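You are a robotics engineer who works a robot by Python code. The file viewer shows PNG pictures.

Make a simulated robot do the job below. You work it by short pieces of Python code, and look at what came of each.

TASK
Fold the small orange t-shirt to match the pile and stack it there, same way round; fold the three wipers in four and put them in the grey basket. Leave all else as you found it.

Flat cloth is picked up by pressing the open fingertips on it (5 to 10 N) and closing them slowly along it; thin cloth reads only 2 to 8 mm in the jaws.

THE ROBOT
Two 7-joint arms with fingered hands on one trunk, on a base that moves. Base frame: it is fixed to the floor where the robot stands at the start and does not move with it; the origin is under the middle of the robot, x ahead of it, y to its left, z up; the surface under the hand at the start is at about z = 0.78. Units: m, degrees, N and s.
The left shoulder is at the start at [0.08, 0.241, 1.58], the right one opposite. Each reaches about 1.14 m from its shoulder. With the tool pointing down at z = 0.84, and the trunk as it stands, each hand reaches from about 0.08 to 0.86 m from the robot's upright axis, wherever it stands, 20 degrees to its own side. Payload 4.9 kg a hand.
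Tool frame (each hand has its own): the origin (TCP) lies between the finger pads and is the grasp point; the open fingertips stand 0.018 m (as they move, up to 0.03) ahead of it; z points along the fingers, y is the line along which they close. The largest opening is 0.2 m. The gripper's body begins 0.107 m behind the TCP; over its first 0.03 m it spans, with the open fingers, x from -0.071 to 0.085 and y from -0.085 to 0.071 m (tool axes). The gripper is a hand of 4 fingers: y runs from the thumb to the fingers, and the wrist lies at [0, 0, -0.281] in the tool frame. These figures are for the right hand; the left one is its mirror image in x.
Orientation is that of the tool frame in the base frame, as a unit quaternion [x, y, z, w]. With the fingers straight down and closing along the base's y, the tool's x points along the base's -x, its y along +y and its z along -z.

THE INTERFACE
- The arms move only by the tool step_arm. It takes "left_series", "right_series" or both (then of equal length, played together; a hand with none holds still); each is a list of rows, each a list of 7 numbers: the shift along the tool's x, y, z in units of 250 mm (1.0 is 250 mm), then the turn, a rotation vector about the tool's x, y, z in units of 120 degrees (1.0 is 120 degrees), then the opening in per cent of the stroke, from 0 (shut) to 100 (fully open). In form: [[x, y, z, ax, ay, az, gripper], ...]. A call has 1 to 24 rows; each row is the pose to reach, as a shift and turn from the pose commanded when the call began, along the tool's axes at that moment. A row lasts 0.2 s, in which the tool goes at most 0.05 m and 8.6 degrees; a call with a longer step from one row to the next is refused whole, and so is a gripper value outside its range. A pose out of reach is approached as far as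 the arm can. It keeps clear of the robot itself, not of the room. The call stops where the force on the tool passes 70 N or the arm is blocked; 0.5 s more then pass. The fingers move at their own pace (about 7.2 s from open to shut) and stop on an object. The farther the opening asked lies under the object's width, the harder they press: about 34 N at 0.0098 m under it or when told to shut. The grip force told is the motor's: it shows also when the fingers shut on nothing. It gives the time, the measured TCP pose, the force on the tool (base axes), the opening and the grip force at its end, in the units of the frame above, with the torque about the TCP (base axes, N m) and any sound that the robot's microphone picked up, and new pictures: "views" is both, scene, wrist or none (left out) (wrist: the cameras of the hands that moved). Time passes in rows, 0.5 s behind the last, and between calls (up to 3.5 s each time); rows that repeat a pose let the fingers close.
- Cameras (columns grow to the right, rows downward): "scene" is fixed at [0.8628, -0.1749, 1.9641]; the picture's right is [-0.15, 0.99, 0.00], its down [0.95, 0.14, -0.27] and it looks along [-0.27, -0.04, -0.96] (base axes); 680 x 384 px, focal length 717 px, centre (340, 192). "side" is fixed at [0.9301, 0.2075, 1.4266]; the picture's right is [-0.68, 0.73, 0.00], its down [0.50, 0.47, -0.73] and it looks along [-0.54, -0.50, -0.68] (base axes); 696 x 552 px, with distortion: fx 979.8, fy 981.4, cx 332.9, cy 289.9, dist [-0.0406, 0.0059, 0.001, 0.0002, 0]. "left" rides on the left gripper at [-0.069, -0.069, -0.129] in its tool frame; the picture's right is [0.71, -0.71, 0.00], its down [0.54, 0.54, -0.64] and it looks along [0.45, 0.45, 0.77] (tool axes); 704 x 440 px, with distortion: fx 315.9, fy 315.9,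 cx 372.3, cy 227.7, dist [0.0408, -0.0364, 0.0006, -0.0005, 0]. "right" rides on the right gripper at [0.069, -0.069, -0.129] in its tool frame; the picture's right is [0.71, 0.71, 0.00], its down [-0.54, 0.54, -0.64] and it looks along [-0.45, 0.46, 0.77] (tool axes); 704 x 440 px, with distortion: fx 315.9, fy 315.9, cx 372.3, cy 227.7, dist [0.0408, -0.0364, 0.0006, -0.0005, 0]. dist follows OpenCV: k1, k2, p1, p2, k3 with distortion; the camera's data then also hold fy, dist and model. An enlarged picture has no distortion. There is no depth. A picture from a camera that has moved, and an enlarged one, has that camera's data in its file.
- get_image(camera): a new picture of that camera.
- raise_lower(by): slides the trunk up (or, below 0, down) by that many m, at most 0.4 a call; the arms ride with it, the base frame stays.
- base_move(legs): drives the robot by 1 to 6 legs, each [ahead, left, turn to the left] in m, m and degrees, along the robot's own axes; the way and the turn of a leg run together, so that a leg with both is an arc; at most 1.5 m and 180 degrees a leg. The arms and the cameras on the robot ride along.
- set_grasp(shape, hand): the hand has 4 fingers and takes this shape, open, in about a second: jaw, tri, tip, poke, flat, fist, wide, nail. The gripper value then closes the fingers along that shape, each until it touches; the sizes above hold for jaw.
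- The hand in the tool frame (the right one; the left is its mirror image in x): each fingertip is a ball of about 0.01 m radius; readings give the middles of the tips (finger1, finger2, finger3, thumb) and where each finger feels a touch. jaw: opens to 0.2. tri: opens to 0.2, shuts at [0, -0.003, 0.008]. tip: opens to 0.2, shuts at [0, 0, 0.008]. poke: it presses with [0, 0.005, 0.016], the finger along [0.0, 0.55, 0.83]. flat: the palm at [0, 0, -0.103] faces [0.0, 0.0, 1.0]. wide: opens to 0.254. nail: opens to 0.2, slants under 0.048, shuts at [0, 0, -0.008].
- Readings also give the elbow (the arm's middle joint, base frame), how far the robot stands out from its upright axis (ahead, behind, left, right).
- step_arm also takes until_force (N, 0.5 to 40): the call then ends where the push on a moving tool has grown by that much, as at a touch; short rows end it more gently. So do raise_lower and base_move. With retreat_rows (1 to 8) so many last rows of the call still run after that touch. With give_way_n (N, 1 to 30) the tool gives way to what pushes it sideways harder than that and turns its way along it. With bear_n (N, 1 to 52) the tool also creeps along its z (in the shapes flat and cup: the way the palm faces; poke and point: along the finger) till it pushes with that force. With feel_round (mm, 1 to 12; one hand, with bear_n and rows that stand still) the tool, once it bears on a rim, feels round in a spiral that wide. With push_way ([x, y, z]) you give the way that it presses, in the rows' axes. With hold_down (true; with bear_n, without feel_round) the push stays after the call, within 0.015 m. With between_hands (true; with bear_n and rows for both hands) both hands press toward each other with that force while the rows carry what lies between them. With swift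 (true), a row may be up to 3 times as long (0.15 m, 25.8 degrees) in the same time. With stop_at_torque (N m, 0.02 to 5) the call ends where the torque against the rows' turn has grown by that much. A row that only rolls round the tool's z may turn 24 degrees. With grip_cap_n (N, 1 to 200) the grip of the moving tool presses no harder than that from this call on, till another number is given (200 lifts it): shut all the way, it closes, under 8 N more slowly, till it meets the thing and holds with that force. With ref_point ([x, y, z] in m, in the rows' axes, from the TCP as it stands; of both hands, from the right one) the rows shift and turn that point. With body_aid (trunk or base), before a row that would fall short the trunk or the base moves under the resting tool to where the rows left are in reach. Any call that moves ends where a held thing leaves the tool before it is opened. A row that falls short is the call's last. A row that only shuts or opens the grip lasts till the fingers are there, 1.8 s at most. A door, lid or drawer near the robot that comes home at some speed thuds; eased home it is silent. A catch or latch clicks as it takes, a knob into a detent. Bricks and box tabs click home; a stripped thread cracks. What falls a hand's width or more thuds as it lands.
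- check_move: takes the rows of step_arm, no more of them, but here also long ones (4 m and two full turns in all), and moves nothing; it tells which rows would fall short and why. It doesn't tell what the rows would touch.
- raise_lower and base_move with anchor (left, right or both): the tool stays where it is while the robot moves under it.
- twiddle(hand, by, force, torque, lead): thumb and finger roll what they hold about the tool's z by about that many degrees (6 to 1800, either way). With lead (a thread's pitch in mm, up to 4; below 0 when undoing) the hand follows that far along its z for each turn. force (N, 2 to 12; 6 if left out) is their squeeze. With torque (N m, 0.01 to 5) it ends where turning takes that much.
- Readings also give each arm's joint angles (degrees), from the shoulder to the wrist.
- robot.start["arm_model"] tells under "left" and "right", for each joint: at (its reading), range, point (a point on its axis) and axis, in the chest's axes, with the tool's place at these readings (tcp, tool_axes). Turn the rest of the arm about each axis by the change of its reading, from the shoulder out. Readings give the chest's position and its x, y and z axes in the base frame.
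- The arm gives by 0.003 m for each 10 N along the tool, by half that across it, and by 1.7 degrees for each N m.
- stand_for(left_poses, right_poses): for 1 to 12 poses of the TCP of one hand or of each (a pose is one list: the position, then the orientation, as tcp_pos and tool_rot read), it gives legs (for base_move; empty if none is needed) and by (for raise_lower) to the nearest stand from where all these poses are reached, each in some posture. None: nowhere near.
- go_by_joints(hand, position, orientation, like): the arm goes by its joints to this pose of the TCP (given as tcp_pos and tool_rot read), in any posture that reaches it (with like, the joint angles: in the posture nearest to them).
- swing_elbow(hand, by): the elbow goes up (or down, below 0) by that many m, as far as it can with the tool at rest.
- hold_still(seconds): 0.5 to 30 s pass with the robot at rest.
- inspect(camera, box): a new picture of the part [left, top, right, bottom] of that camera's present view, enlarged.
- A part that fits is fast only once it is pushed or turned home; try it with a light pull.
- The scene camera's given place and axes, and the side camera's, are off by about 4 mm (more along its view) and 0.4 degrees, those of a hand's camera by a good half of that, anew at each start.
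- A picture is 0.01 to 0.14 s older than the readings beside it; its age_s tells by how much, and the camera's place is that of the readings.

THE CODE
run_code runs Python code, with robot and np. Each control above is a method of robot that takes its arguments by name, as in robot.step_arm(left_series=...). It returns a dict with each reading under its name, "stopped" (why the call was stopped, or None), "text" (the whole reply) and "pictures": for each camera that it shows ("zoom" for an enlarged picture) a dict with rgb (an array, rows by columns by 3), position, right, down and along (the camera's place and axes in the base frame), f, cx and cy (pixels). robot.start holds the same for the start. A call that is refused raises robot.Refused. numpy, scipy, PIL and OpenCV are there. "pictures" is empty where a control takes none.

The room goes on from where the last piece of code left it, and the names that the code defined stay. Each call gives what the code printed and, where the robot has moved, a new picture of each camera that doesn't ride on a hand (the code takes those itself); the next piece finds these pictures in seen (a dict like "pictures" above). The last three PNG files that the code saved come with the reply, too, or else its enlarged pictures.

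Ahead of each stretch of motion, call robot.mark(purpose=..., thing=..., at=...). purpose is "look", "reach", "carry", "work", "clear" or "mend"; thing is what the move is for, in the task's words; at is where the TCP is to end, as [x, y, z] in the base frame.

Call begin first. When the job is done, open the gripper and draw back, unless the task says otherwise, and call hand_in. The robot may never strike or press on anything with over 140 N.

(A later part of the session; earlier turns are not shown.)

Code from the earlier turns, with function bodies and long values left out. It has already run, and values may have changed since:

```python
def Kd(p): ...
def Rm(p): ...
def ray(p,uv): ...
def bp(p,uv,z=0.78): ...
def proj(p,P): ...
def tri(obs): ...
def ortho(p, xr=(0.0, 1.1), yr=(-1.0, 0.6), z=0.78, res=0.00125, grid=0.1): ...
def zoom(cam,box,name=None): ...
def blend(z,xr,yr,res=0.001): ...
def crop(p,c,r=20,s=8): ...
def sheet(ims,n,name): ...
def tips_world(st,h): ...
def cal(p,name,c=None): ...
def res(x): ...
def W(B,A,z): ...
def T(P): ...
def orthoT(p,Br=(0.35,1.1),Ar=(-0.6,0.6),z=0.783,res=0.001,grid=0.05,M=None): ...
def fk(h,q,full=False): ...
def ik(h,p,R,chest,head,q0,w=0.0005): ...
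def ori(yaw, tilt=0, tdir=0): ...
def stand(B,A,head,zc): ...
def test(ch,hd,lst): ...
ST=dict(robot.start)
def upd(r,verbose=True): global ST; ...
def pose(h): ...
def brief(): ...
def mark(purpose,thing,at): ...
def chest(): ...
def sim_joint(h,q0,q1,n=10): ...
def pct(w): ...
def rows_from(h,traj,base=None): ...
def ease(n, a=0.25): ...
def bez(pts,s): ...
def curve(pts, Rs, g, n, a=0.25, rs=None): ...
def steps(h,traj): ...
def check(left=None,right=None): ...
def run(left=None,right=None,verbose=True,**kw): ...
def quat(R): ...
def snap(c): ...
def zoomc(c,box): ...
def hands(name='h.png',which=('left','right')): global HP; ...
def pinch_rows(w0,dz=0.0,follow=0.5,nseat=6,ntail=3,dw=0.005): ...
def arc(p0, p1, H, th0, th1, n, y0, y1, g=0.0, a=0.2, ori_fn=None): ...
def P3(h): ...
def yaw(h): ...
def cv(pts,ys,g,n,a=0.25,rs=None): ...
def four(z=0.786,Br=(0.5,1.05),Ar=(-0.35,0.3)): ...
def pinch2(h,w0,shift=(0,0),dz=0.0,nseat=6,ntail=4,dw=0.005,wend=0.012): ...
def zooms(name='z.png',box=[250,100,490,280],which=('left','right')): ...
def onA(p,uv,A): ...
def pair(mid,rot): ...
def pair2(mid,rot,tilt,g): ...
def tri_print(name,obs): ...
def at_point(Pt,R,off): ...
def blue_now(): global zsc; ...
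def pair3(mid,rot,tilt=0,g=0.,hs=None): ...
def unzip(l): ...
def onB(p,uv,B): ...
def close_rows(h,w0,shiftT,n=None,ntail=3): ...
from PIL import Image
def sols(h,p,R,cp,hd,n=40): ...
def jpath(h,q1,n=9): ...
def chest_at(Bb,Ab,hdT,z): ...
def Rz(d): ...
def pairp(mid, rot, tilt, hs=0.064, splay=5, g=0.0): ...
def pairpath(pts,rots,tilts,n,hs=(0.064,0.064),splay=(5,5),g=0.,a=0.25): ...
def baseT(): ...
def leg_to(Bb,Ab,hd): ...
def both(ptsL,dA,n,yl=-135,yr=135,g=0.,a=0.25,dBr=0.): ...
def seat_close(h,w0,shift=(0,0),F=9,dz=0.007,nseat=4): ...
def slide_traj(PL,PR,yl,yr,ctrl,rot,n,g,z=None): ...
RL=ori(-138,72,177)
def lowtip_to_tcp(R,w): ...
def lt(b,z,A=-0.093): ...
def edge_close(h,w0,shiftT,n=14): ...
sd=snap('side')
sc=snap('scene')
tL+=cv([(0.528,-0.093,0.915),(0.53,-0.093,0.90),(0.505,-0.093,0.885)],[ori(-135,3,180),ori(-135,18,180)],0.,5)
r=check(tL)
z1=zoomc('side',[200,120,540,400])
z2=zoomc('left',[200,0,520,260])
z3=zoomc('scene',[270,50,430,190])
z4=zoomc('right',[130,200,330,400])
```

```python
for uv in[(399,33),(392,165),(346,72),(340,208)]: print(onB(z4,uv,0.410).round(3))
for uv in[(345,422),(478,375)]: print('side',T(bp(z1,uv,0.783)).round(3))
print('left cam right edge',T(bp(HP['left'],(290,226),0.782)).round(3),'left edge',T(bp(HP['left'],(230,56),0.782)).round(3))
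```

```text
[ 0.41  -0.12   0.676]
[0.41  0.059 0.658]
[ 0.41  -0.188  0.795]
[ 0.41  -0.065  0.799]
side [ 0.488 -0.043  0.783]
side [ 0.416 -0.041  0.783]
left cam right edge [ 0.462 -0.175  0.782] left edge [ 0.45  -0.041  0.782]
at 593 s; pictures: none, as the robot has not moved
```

```python
print(onA(z4,(399,33),-0.172).round(3),onA(z4,(392,165),-0.041).round(3),onA(z4,(346,72),-0.172).round(3),onA(z4,(340,208),-0.041).round(3))
```

```text
[ 0.397 -0.172  0.734] [ 0.393 -0.041  0.737] [ 0.415 -0.172  0.779] [ 0.415 -0.041  0.783]
at 593 s; pictures: none, as the robot has not moved
```

```python
tL=cv([P3('left'),(0.47,-0.093,0.87),(0.42,-0.093,0.83),(0.402,-0.093,0.798)],[pose('left')[1],RL],0.,12)
r=check(tL)
if 'every row' in r['text']: run(tL)
z1=zoomc('side',[260,170,540,390]); z3=zoomc('scene',[270,50,430,190]); hands(which=('left',))
sheet([Image.fromarray(x['rgb']) for x in(z1,z3)],2,'z1.png')
```

```text
left max step (np.float64(0.0138), np.float64(5.5))
every row is in reach
left fingertips at the last pose, as now bent (base frame): [[0.354, -0.21, 0.784], [0.347, -0.226, 0.787], [0.352, -0.229, 0.806], [0.359, -0.216, 0.802]]
t 596.5 stopped: None | base [-0.2636, 0.0207, -26.4] chest z 1.4237
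  left [ 0.4016 -0.093   0.7979] yaw -110 z [ 0.95 -0.06 -0.3 ] w 0.0127 gf 13.9 F [-1.2  3.7  3.8] q [28, 53, -136, 94, -28, -90, -11] el [0.19 0.25 1.13]
  right [ 0.2837 -0.404   0.9679] yaw 152 z [-0.    0.01 -1.  ] w 0.0607 gf 0.1 F [-0.9 -0.5 -0.4] q [60, 74, -102, 117, 70, -86, -102] el [-0.01 -0.7   1.29]
at 597 s; pictures: scene, side, h.png, z1.png
```

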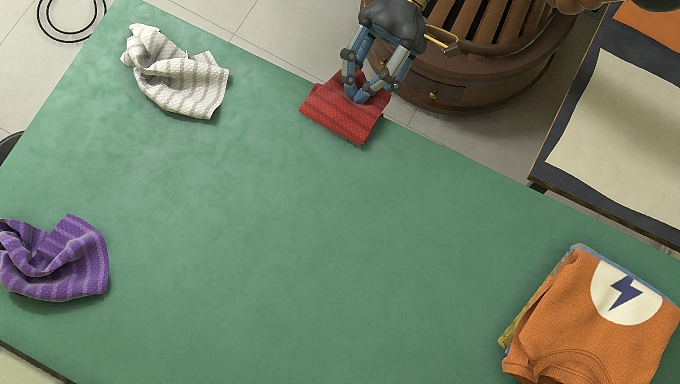

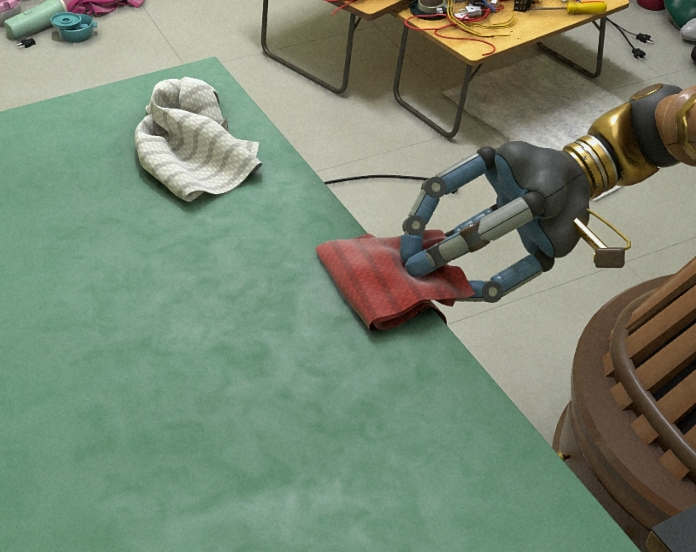

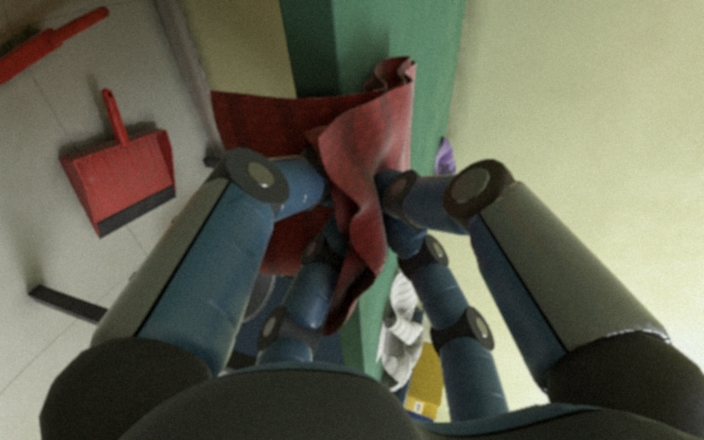

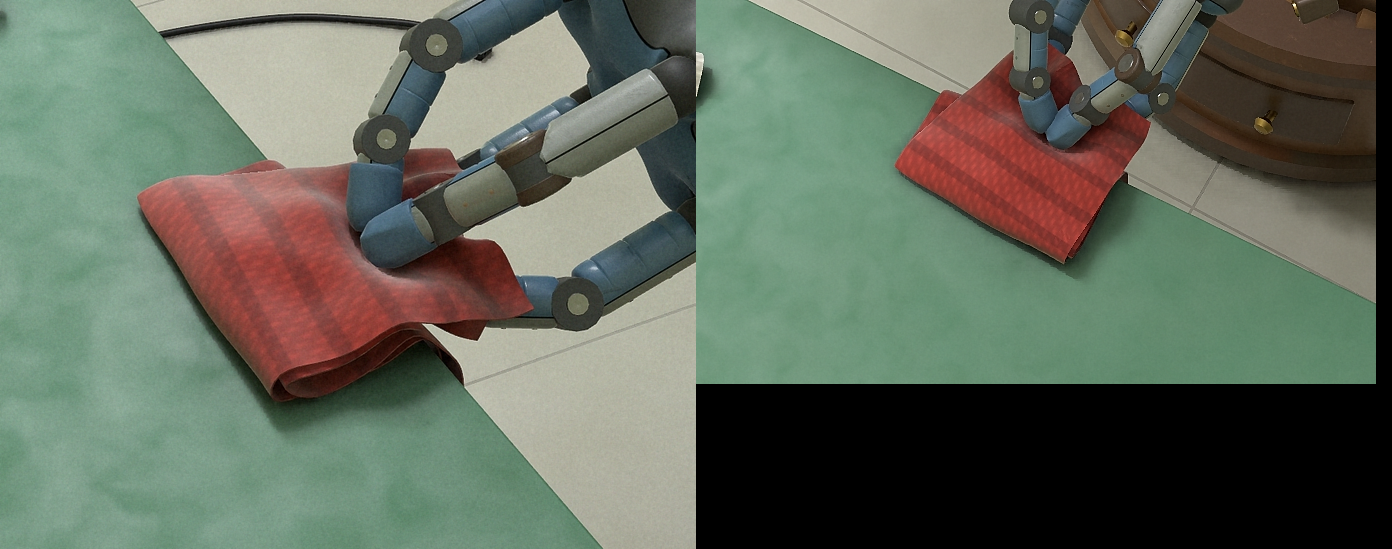

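```python
for uv,A in[((212,92),-0.04),((295,98),-0.04),((330,98),-0.04),((413,60),-0.04),((306,131),-0.04),((325,332),-0.16)]: print(uv,onA(HP['left'],uv,A).round(3))
z4=zoomc('right',[130,200,330,400]); z2=zoomc('left',[180,30,450,300]); sheet([Image.fromarray(x['rgb']) for x in(z4,z2)],2,'z1.png')
orthoT(z3,(0.34,0.52),(-0.22,0.0),0.79,0.0003,0.02).save('o2.png')
```

```text
(212, 92) [ 0.396 -0.04   0.729]
(295, 98) [ 0.399 -0.04   0.766]
(330, 98) [ 0.403 -0.04   0.78 ]
(413, 60) [ 0.461 -0.04   0.801]
(306, 131) [ 0.374 -0.04   0.783]
(325, 332) [ 0.364 -0.16   0.779]
at 597 s; pictures: z1.png, o2.png
```

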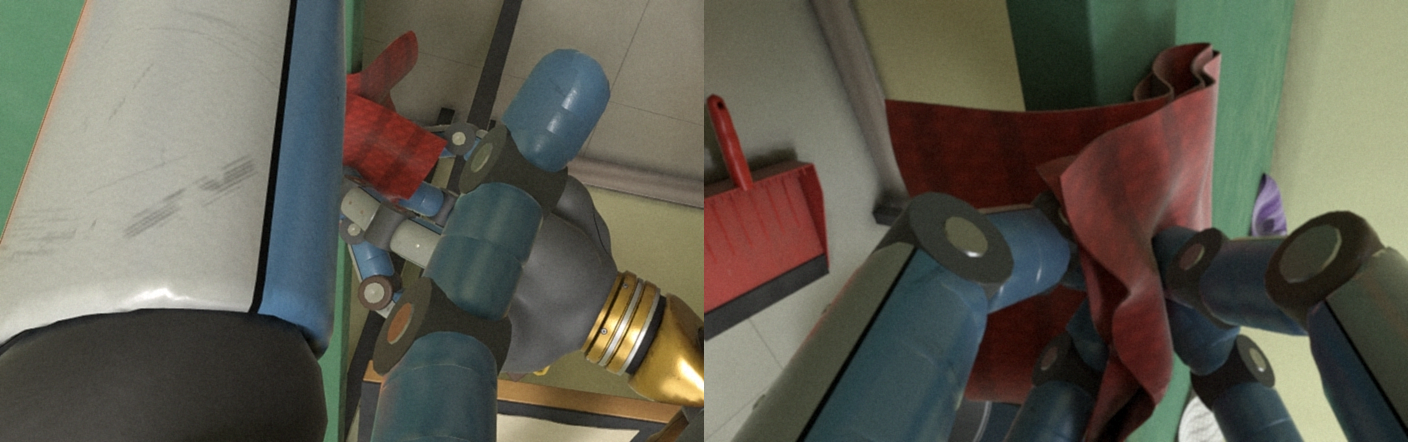

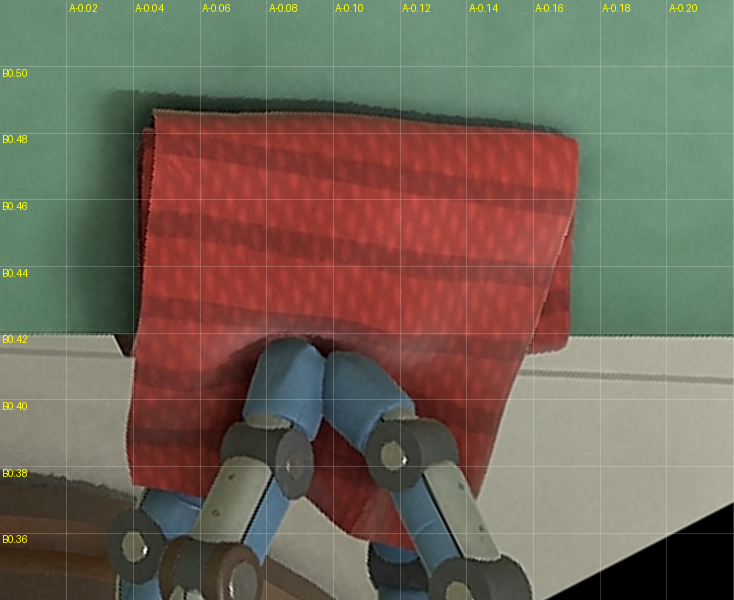

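```python
tL=cv([P3('left'),(0.407,-0.094,0.7995),(0.416,-0.096,0.7995)],[RL,RL],0.,5)
run(tL)
hands(which=('left',))
z4=zoomc('right',[130,200,330,400]); z3=zoomc('scene',[270,50,430,190])
sheet([Image.fromarray(z4['rgb']),orthoT(z3,(0.34,0.52),(-0.22,0.0),0.79,0.0003,0.02)],2,'o2.png')
```

```text
t 598.2 stopped: None | base [-0.2638, 0.0208, -26.3] chest z 1.4238
  left [ 0.4088 -0.0957  0.803 ] yaw -111 z [ 0.95 -0.04 -0.32] w 0.0132 gf 24.6 F [-19.2   5.2  13.7] q [28, 54, -134, 94, -26, -89, -12] el [0.19 0.25 1.14]
  right [ 0.2827 -0.4038  0.9682] yaw 152 z [ 0.    0.01 -1.  ] w 0.0607 gf 0.1 F [-1.  -0.5 -0.5] q [60, 74, -102, 116, 70, -86, -102] el [-0.01 -0.7   1.29]
at 599 s; pictures: scene, side, h.png, o2.png
```

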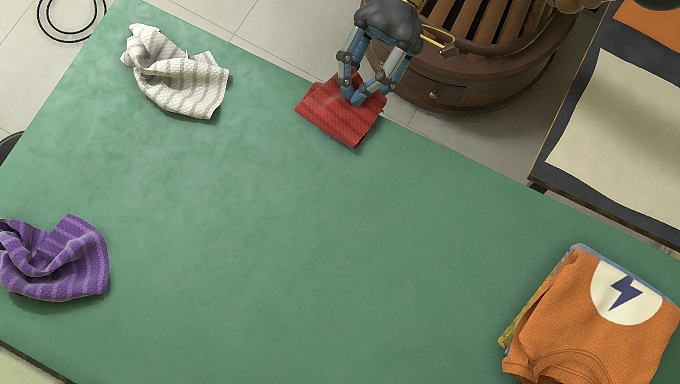

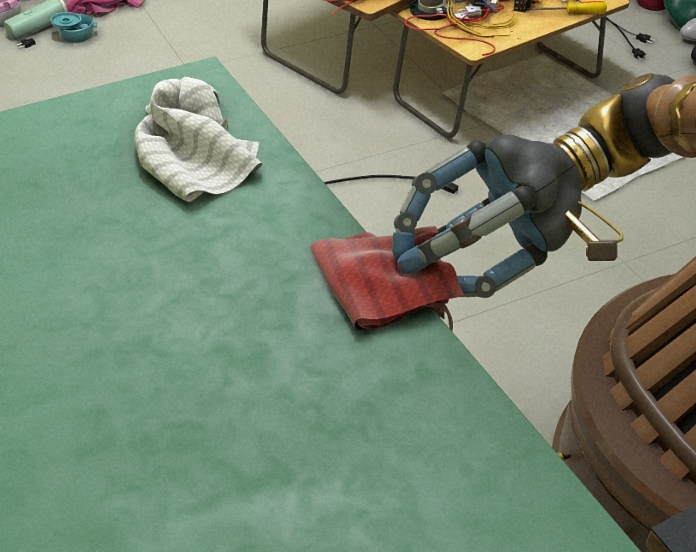

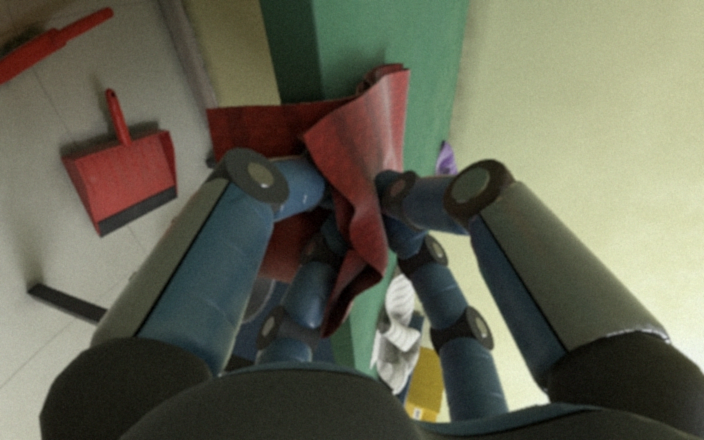

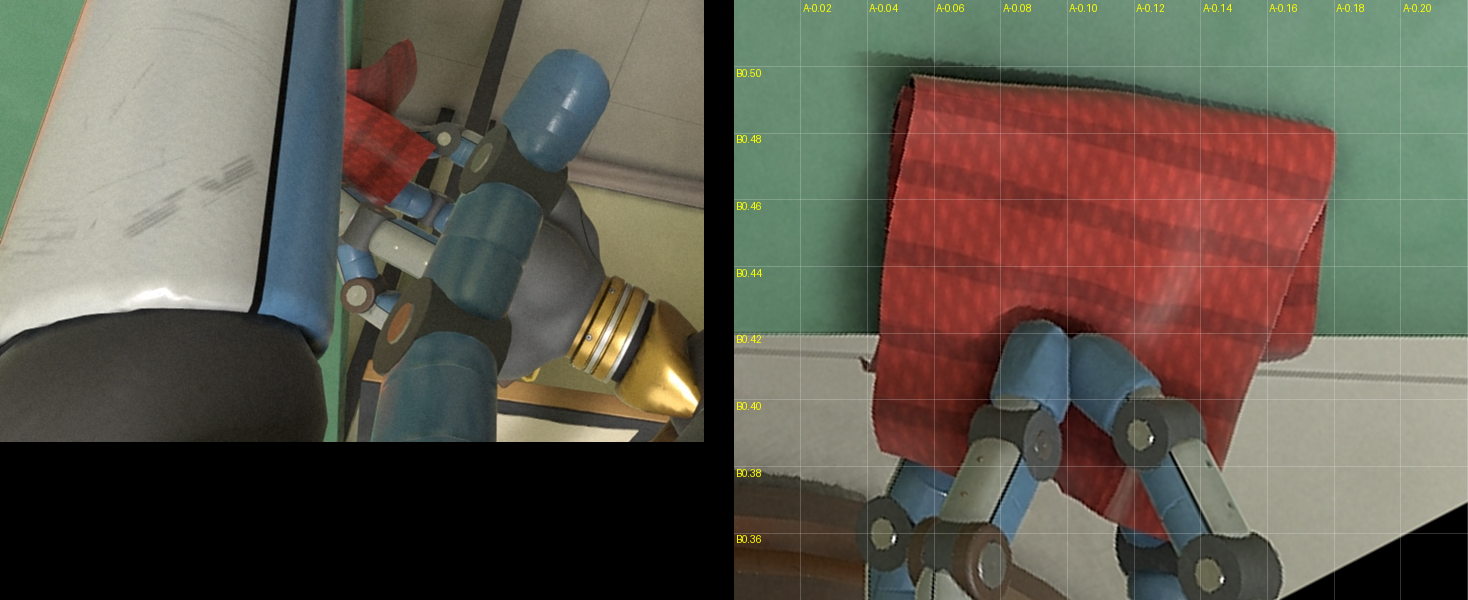

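```python
mark('mend','red wiper (draw it farther onto the table)',W(0.414,-0.097,0.806))
tL=cv([P3('left'),(0.405,-0.096,0.83),(0.47,-0.097,0.895),(0.546,-0.098,0.917)],[pose('left')[1],ori(-135,3,180)],0.,14)
tL+=cv([(0.546,-0.098,0.917),(0.548,-0.098,0.895),(0.50,-0.098,0.875),(0.44,-0.098,0.835),(0.414,-0.098,0.808)],[ori(-135,3,180),ori(-135,22,180),ori(-135,72,180)],0.,16)
r=check(tL)
if 'every row' in r['text']: run(tL)
hands(which=('left',))
z4=zoomc('right',[130,200,330,400]); z3=zoomc('scene',[270,50,430,190])
sheet([Image.fromarray(z4['rgb']),orthoT(z3,(0.34,0.52),(-0.22,0.0),0.79,0.0003,0.02)],2,'o2.png')
```

```text
left max step (np.float64(0.0162), np.float64(7.6))
every row is in reach
left fingertips at the last pose, as now bent (base frame): [[0.369, -0.222, 0.791], [0.365, -0.236, 0.794], [0.369, -0.239, 0.812], [0.376, -0.227, 0.808]]
t 606.9 stopped: None | base [-0.2636, 0.0207, -26.3] chest z 1.4235
  left [ 0.4143 -0.099   0.8076] yaw -107 z [ 0.95  0.   -0.31] w 0.0097 gf 11.8 F [0.8 3.5 0.8] q [24, 55, -134, 93, -23, -92, -10] el [0.2  0.23 1.14]
  right [ 0.2839 -0.4039  0.9678] yaw 152 z [-0.  0. -1.] w 0.0607 gf 0.0 F [-0.9 -0.3 -1.9] q [60, 74, -102, 117, 70, -86, -102] el [-0.01 -0.7   1.29]
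at 607 s; pictures: scene, side, h.png, o2.png
```

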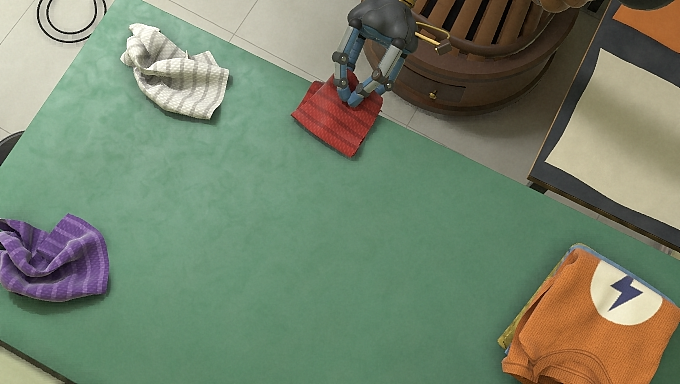

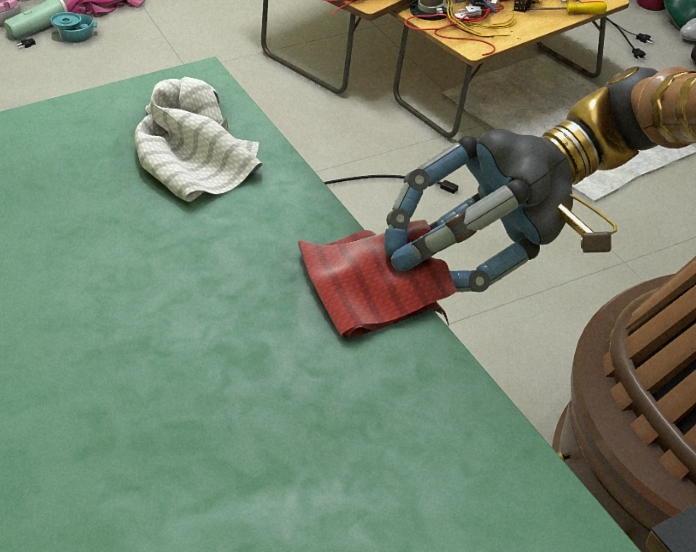

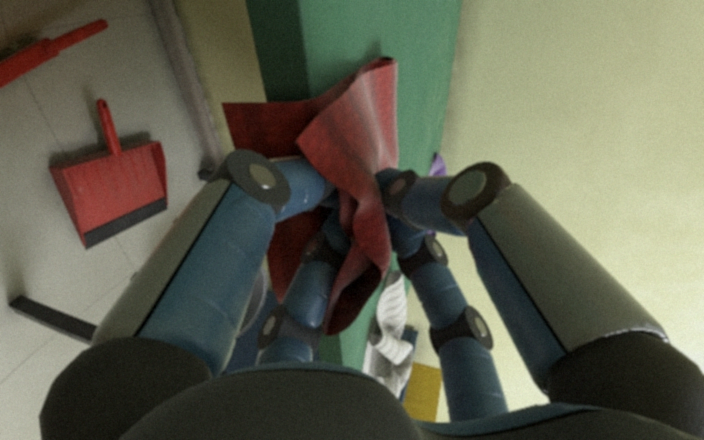

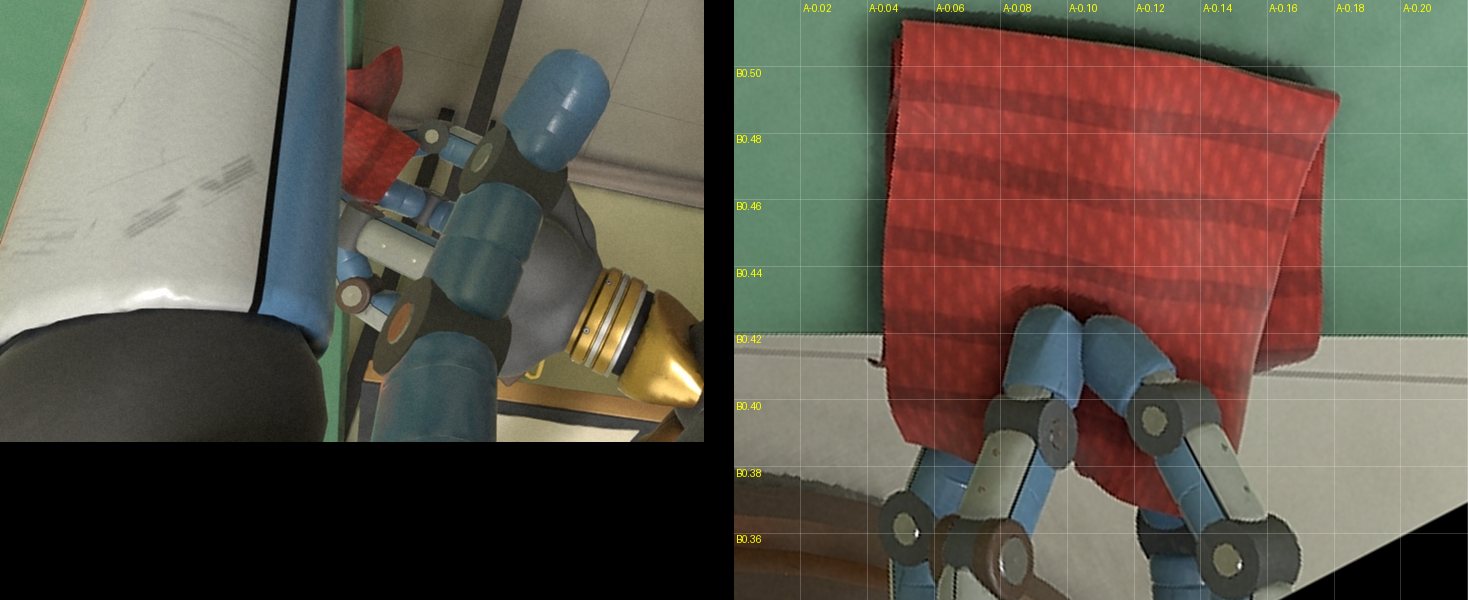

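```python
import time
brief(); print(baseT())
hands()
p=snap('scene'); q=snap('side')
sheet([Image.fromarray(p['rgb']),Image.fromarray(q['rgb'])],2,'a.png')
print(T(tips_world(ST,'left')) if False else np.array([T(v) for v in tips_world(ST,'left')]).round(4))
def boxat(c,P,r):
    p=snap(c); u=proj(p,np.array([W(*P)]))[0]; return [u[0]-r,u[1]-r*0.75,u[0]+r,u[1]+r*0.75]
z1=zoomc('scene',np.clip(boxat('scene',(0.45,-0.11,0.79),80),0,679))
z2=zoomc('side',np.clip(boxat('side',(0.45,-0.11,0.79),120),0,695))
sheet([Image.fromarray(z1['rgb']),Image.fromarray(z2['rgb'])],2,'b.png')
```

```text
t 606.9 stopped: None | base [-0.2636, 0.0207, -26.3] chest z 1.4235
  left [ 0.4143 -0.099   0.8076] yaw -107 z [ 0.95  0.   -0.31] w 0.0097 gf 11.8 F [0.8 3.5 0.8] q [24, 55, -134, 93, -23, -92, -10] el [0.2  0.23 1.14]
  right [ 0.2839 -0.4039  0.9678] yaw 152 z [-0.  0. -1.] w 0.0607 gf 0.0 F [-0.9 -0.3 -1.9] q [60, 74, -102, 117, 70, -86, -102] el [-0.01 -0.7   1.29]
[-0.25597796 -0.06624753 -7.3       ]
[[ 0.4154 -0.0902  0.793 ]
 [ 0.4148 -0.1047  0.7968]
 [ 0.4223 -0.1076  0.8154]
 [ 0.4229 -0.0923  0.8107]]
at 607 s; pictures: h.png, a.png, b.png
```

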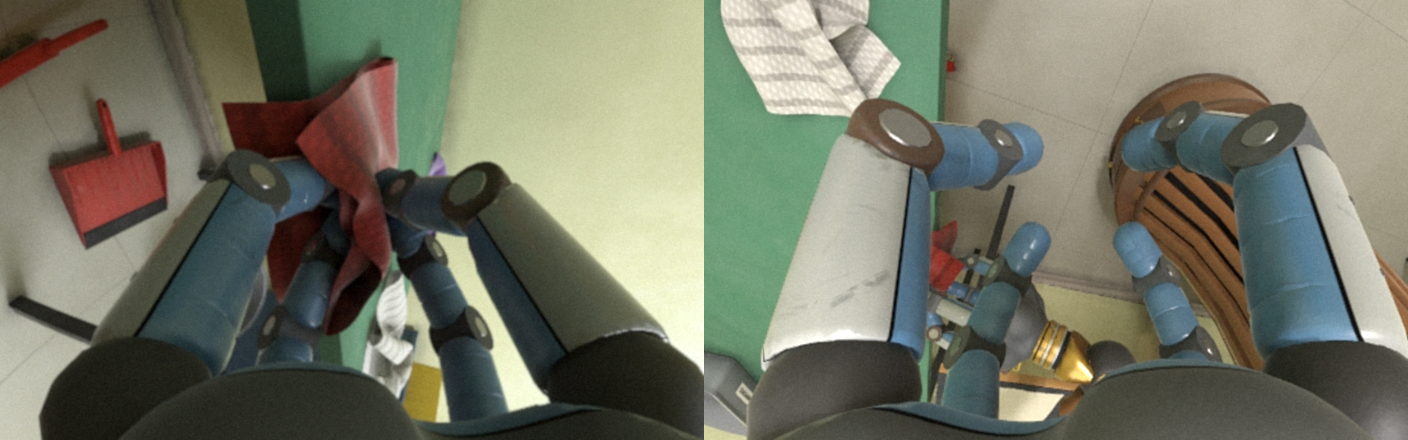

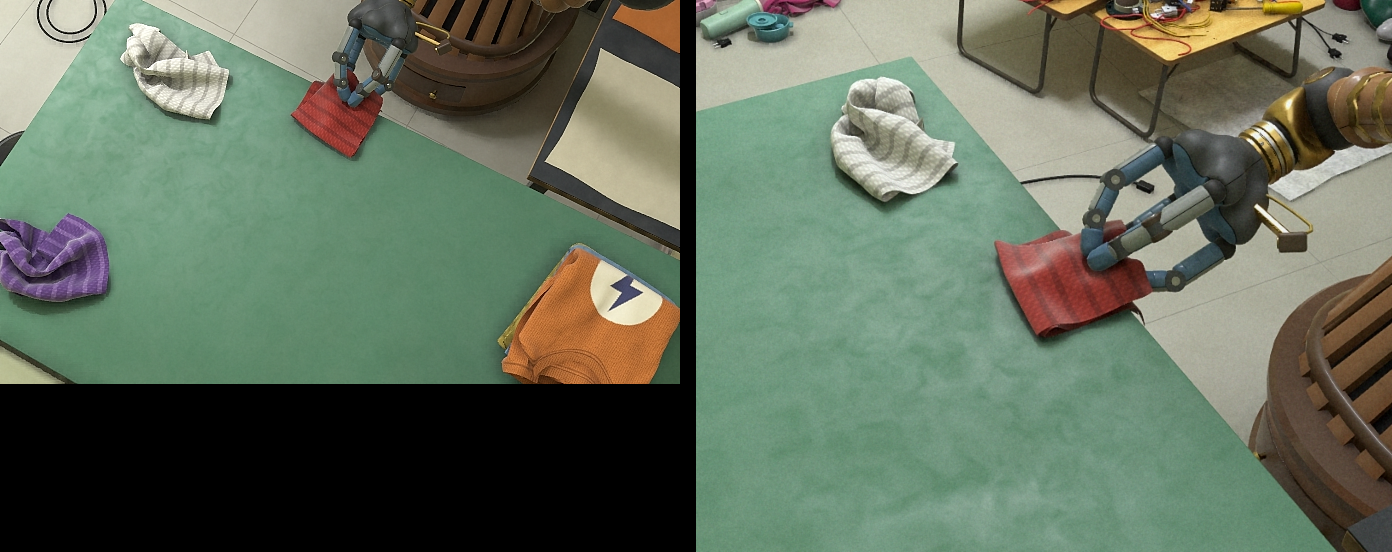

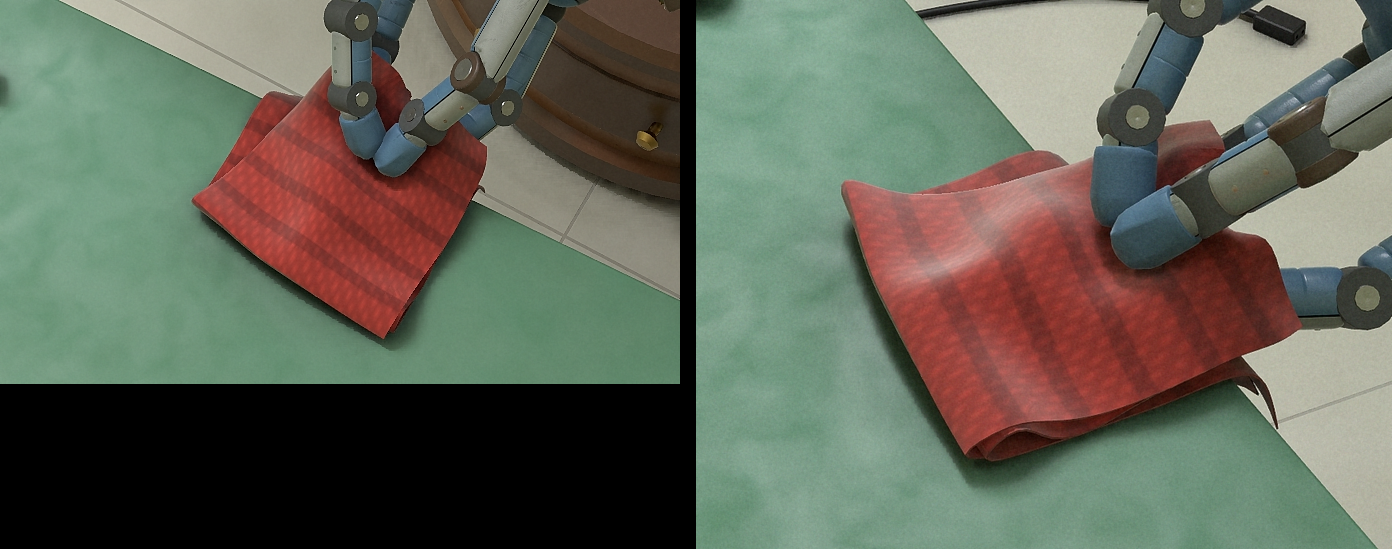

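```python
R0=pose('left')[1]; RF=ori(-135,72,180)
def lowpath(h,ctrl,wfun,R,n,a=0.25):
    # ctrl: lower-tip control points (table), wfun(s) opening
    c=cv(ctrl,[pose(h)[1],R],0,n,a); out=[]
    es=list(ease(n,a))
    for (p,Q,_),s in zip(c,es):
        w=wfun(min(s,1)); out.append((p-W(*lowtip_to_tcp(Q,w)),Q,pct(w)))
    return out
l0=P3('left')+lowtip_to_tcp(R0,0.0097); print(l0)
# first: open on the spot a little while the lower tips stay put
t1=[]
for k in range(1,6):
    w=0.0097+(0.036-0.0097)*k/5
    t1.append((W(*(l0+np.array([-0.002*k/5,0,0.0015])-lowtip_to_tcp(R0,w))),R0,pct(w)))
ls=l0+np.array([-0.002,0,0.0015])
t2=lowpath('left',[ls,(0.375,-0.10,0.797),(0.355,-0.103,0.785),(0.362,-0.105,0.728)],lambda s:0.036+(0.10-0.036)*s,RF,13)
tr=t1+t2
for p,Q,g in tr: print(T(p).round(3),(T(p)+lowtip_to_tcp(Q,g/500)).round(3),round(g))
r=check(left=tr)
```

```text
[ 0.41865339 -0.09899429  0.79513551]
[ 0.414 -0.099  0.811] [ 0.418 -0.099  0.797] 7
[ 0.415 -0.099  0.813] [ 0.418 -0.099  0.797] 10
[ 0.415 -0.099  0.814] [ 0.417 -0.099  0.797] 13
[ 0.415 -0.099  0.816] [ 0.417 -0.099  0.797] 15
[ 0.415 -0.099  0.818] [ 0.417 -0.099  0.797] 18
[ 0.412 -0.099  0.819] [ 0.414 -0.099  0.797] 19
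[ 0.407 -0.099  0.82 ] [ 0.407 -0.099  0.796] 21
[ 0.398 -0.1    0.821] [ 0.398 -0.1    0.796] 24
[ 0.389 -0.1    0.821] [ 0.388 -0.1    0.794] 27
[ 0.38  -0.101  0.819] [ 0.379 -0.101  0.79 ] 30
[ 0.373 -0.102  0.815] [ 0.371 -0.102  0.784] 33
[ 0.368 -0.102  0.809] [ 0.366 -0.102  0.776] 35
[ 0.365 -0.103  0.801] [ 0.362 -0.103  0.766] 38
[ 0.365 -0.104  0.793] [ 0.361 -0.104  0.756] 41
[ 0.365 -0.104  0.785] [ 0.361 -0.104  0.746] 44
[ 0.366 -0.105  0.778] [ 0.361 -0.105  0.737] 47
[ 0.367 -0.105  0.773] [ 0.362 -0.105  0.731] 49
[ 0.368 -0.105  0.771] [ 0.362 -0.105  0.728] 50
left max step (np.float64(0.0092), np.float64(0.0))
every row is in reach
left fingertips at the last pose, as now bent (base frame): [[0.317, -0.211, 0.757], [0.312, -0.224, 0.76], [0.317, -0.229, 0.779], [0.323, -0.215, 0.775]]
at 607 s; pictures: scene, side
```

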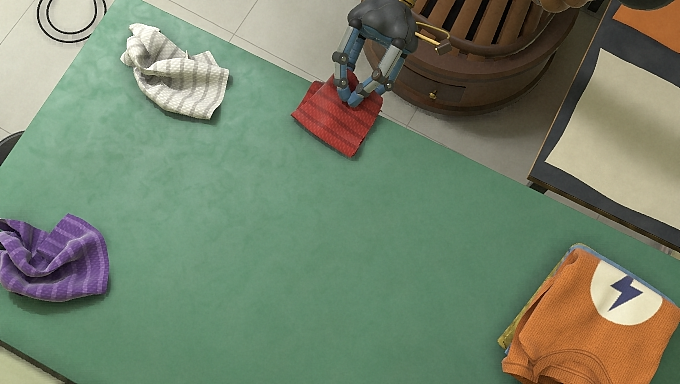

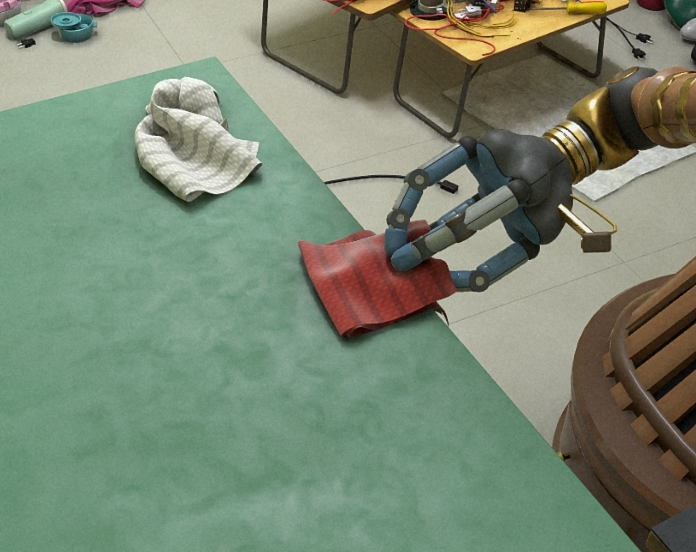

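```python
mark('clear','red wiper',tr[-1][0])
run(left=tr)
def look(P,rs=80,rd=120,name='b.png'):
    ims=[]
    for c,r_,wd,ht in(('scene',rs,680,384),('side',rd,696,552)):
        b=np.array(boxat(c,P,r_)); 
        b[[0,2]]+=max(0,-b[0])-max(0,b[2]-wd); b[[1,3]]+=max(0,-b[1])-max(0,b[3]-ht)
        ZZ[c]=zoomc(c,b); ims.append(Image.fromarray(ZZ[c]['rgb']))
    sheet(ims,2,name)
ZZ={}
hands(); look((0.45,-0.11,0.79))
```

```text
t 611.1 stopped: None | base [-0.2636, 0.0207, -26.3] chest z 1.4217
  left [ 0.3677 -0.1046  0.7703] yaw -107 z [ 0.95  0.   -0.31] w 0.099 gf 0.0 F [0.4 3.5 0.3] q [22, 50, -136, 90, -25, -95, -7] el [0.18 0.21 1.11]
  right [ 0.2839 -0.4039  0.9678] yaw 152 z [-0.  0. -1.] w 0.0607 gf 0.0 F [-1.1 -0.9 -1. ] q [60, 74, -102, 117, 70, -86, -102] el [-0.01 -0.7   1.29]
at 612 s; pictures: scene, side, h.png, b.png
```

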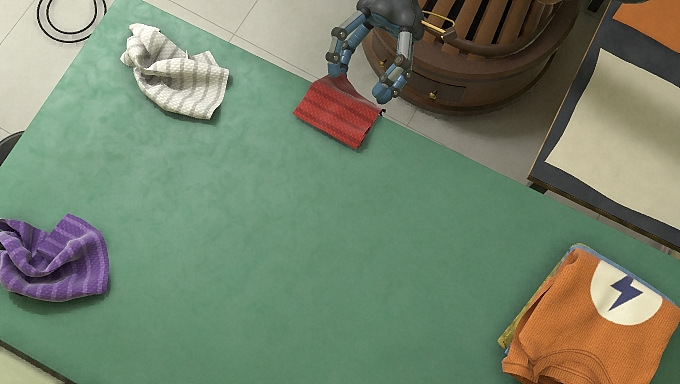

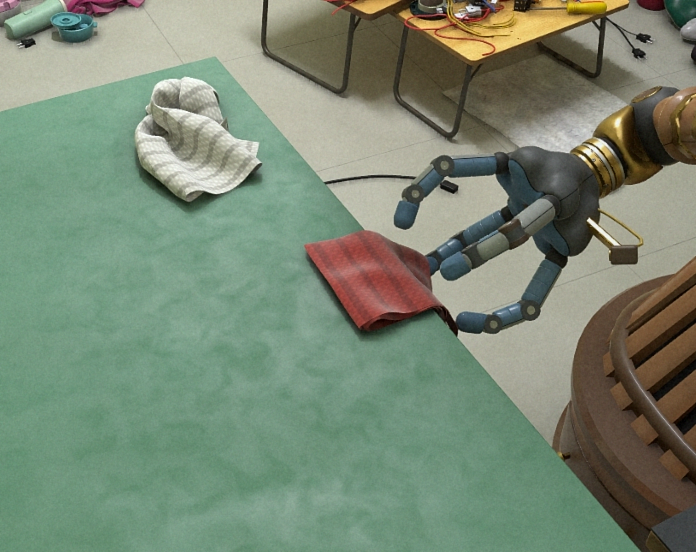

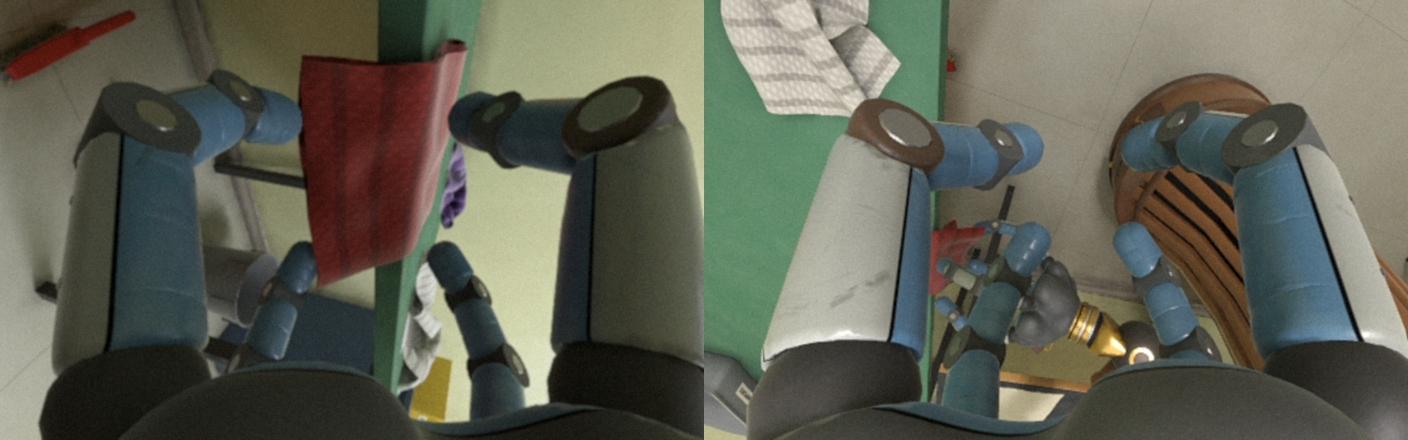

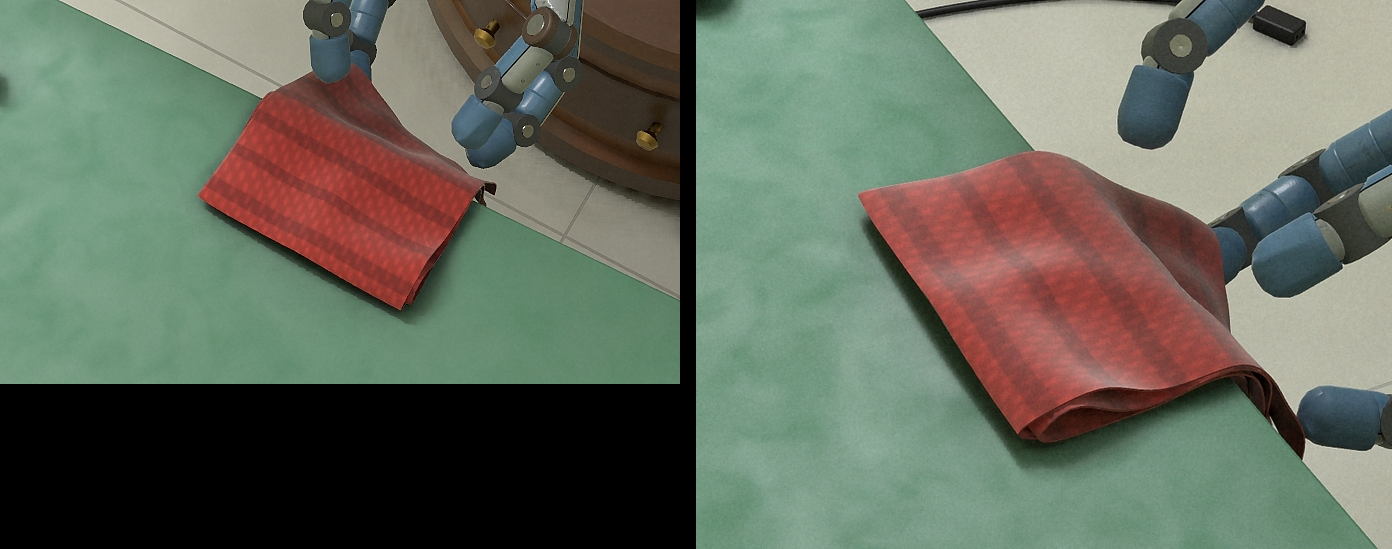

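```python
print(np.array([T(v) for v in tips_world(ST,'left')]).round(4))
zl=zoomc('left',[220,10,500,310]); zr=zoomc('right',[200,180,360,340])
print(zl['rgb'].shape,zr['rgb'].shape,ZZ['scene']['rgb'].shape,ZZ['side']['rgb'].shape)
sheet([Image.fromarray(zl['rgb']),Image.fromarray(zr['rgb'])],2,'a.png')
orthoT(ZZ['scene'],(0.33,0.55),(-0.25,0.02),0.79,0.0004,0.02).save('o.png')
```

```text
[[ 0.3618 -0.0623  0.7272]
 [ 0.3618 -0.1465  0.7286]
 [ 0.3887 -0.1467  0.8086]
 [ 0.3875 -0.0623  0.807 ]]
(442, 704, 3) (442, 704, 3) (384, 680, 3) (549, 696, 3)
at 612 s; pictures: a.png, o.png
```

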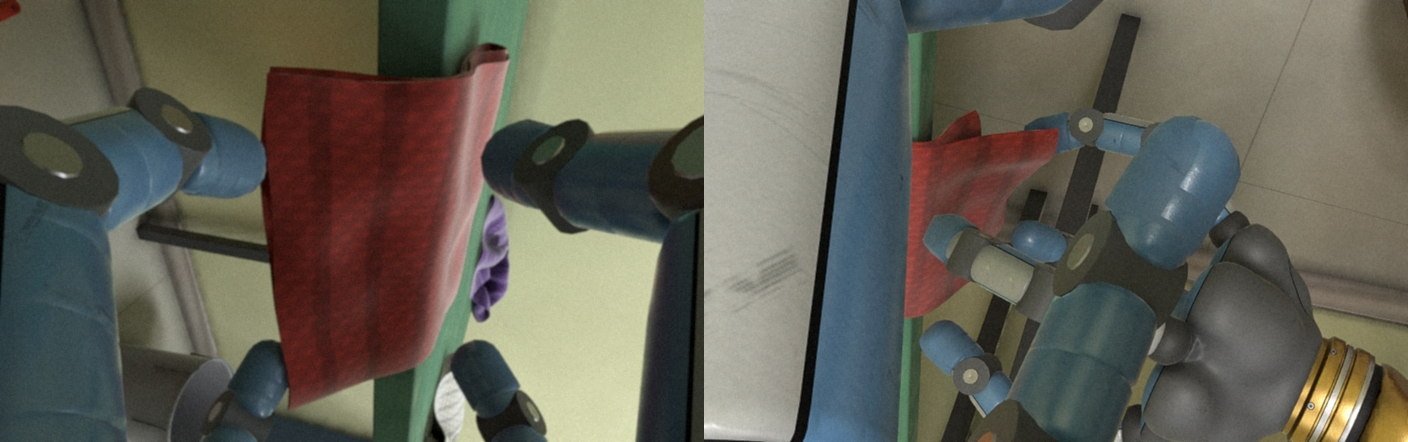

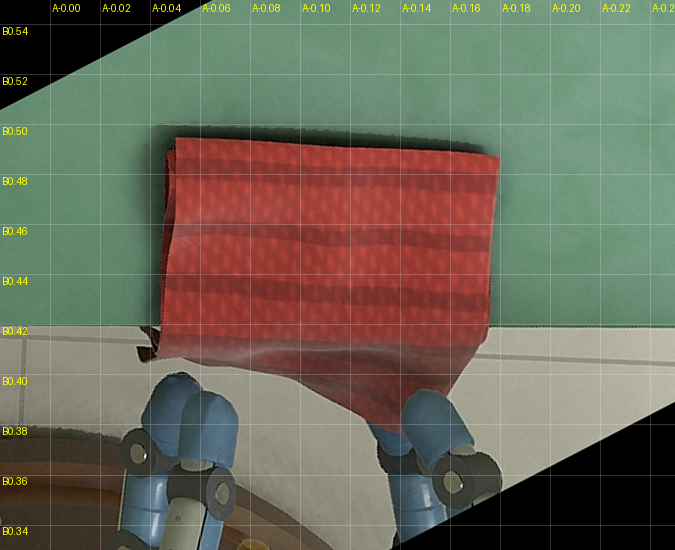

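```python
X,e=tri([(zl,(290,408)),(zr,(354,129))]); print('flap R',T(X),e)
X,e=tri([(zl,(270,70)),(ZZ['scene'],(492,194))]); print('flap L',T(X),e)
print('base R',onB(zr,(274,111),0.405),onB(zr,(274,111),0.41),onA(zr,(274,111),-0.175))
print(onB(zl,(270,70),0.40),onB(zl,(270,70),0.39))
print(onB(zl,(268,220),0.39),onB(zl,(275,300),0.38))
```

```text
flap R [ 0.35468529 -0.16455474  0.73826643] [array([-2.7,  2.8]), array([-2.8,  1.1])]
flap L [ 0.38831176 -0.04330783  0.73049519] [array([0. , 0.2]), array([0.1, 0. ])]
base R [ 0.405      -0.12461016  0.69374835] [ 0.41       -0.10412315  0.67148518] [ 0.39270201 -0.175       0.74850681]
[ 0.4        -0.04604757  0.72410361] [ 0.39       -0.04366697  0.72956816]
[ 0.39       -0.09688601  0.72104337] [ 0.38       -0.1278764   0.72485726]
at 612 s; pictures: none, as the robot has not moved
```

```python
def wp_path(h,wps,R,ns,smooth=2):
    # wps: list of (lowtipB, A, lowtipz, w); ns rows per leg; smoothed
    X=[np.array(wps[0],float)]
    for a,b,n in zip(wps[:-1],wps[1:],ns):
        for k in range(1,n+1): X.append(np.array(a)+(np.array(b)-np.array(a))*k/n)
    X=np.array(X)
    for _ in range(smooth):
        Y=X.copy(); Y[1:-1]=0.25*X[:-2]+0.5*X[1:-1]+0.25*X[2:]; X=Y
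    return [(W(*(x[:3]-lowtip_to_tcp(R,x[3]))),R,pct(x[3])) for x in X[1:]]
def showlow(tr):
    for p,Q,g in tr:
        lo=lowtip_to_tcp(Q,g/500); zt=T(Q[:,2])*0.008
        print(T(p).round(3),'low',(T(p)+lo).round(3),'up',(T(p)-lo+2*zt).round(3),round(g/500,3))
tr=wp_path('left',[(0.362,-0.1045,0.728,0.10),(0.360,-0.108,0.701,0.136),(0.405,-0.108,0.702,0.136),(0.428,-0.108,0.712,0.124)],RF,[7,5,3])
showlow(tr); r=check(left=tr)
if 'every row' in r['text']:
    mark('reach','red wiper',tr[-1][0]); run(left=tr); hands(); look((0.45,-0.11,0.79))
```

```text
[ 0.368 -0.105  0.769] low [ 0.362 -0.105  0.724] up [ 0.389 -0.105  0.808] 0.105
[ 0.368 -0.105  0.767] low [ 0.361 -0.106  0.72 ] up [ 0.39  -0.105  0.808] 0.11
[ 0.368 -0.106  0.764] low [ 0.361 -0.106  0.716] up [ 0.391 -0.106  0.808] 0.115
[ 0.369 -0.107  0.762] low [ 0.361 -0.107  0.713] up [ 0.392 -0.106  0.807] 0.121
[ 0.369 -0.107  0.76 ] low [ 0.361 -0.107  0.709] up [ 0.392 -0.107  0.807] 0.126
[ 0.37  -0.107  0.758] low [ 0.361 -0.107  0.705] up [ 0.394 -0.107  0.806] 0.131
[ 0.373 -0.108  0.757] low [ 0.363 -0.108  0.703] up [ 0.397 -0.108  0.806] 0.134
[ 0.379 -0.108  0.756] low [ 0.37  -0.108  0.701] up [ 0.404 -0.108  0.806] 0.136
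[ 0.387 -0.108  0.756] low [ 0.378 -0.108  0.701] up [ 0.412 -0.108  0.806] 0.136
[ 0.396 -0.108  0.757] low [ 0.387 -0.108  0.702] up [ 0.421 -0.108  0.807] 0.136
[ 0.405 -0.108  0.757] low [ 0.396 -0.108  0.702] up [ 0.43  -0.108  0.807] 0.136
[ 0.414 -0.108  0.758] low [ 0.404 -0.108  0.703] up [ 0.438 -0.108  0.807] 0.135
[ 0.422 -0.108  0.759] low [ 0.413 -0.108  0.706] up [ 0.446 -0.108  0.808] 0.132
[ 0.429 -0.108  0.761] low [ 0.42  -0.108  0.709] up [ 0.453 -0.108  0.808] 0.128
[ 0.436 -0.108  0.763] low [ 0.428 -0.108  0.712] up [ 0.459 -0.108  0.809] 0.124
left max step (np.float64(0.009), np.float64(0.4))
every row is in reach
left fingertips at the last pose, as now bent (base frame): [[0.385, -0.203, 0.721], [0.358, -0.282, 0.721], [0.382, -0.291, 0.801], [0.409, -0.212, 0.801]]
t 615.6 stopped: None | base [-0.2636, 0.0207, -26.3] chest z 1.4233
  left [ 0.4355 -0.1085  0.7633] yaw -108 z [ 0.95 -0.   -0.31] w 0.1237 gf 0.0 F [-1.9  4.  -1.3] q [20, 52, -132, 82, -23, -87, -7] el [0.19 0.21 1.13]
  right [ 0.2839 -0.4039  0.9678] yaw 152 z [-0.  0. -1.] w 0.0607 gf 0.1 F [-1.3 -0.9 -0.5] q [60, 74, -102, 117, 70, -86, -102] el [-0.01 -0.7   1.29]
at 616 s; pictures: scene, side, h.png, b.png
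```

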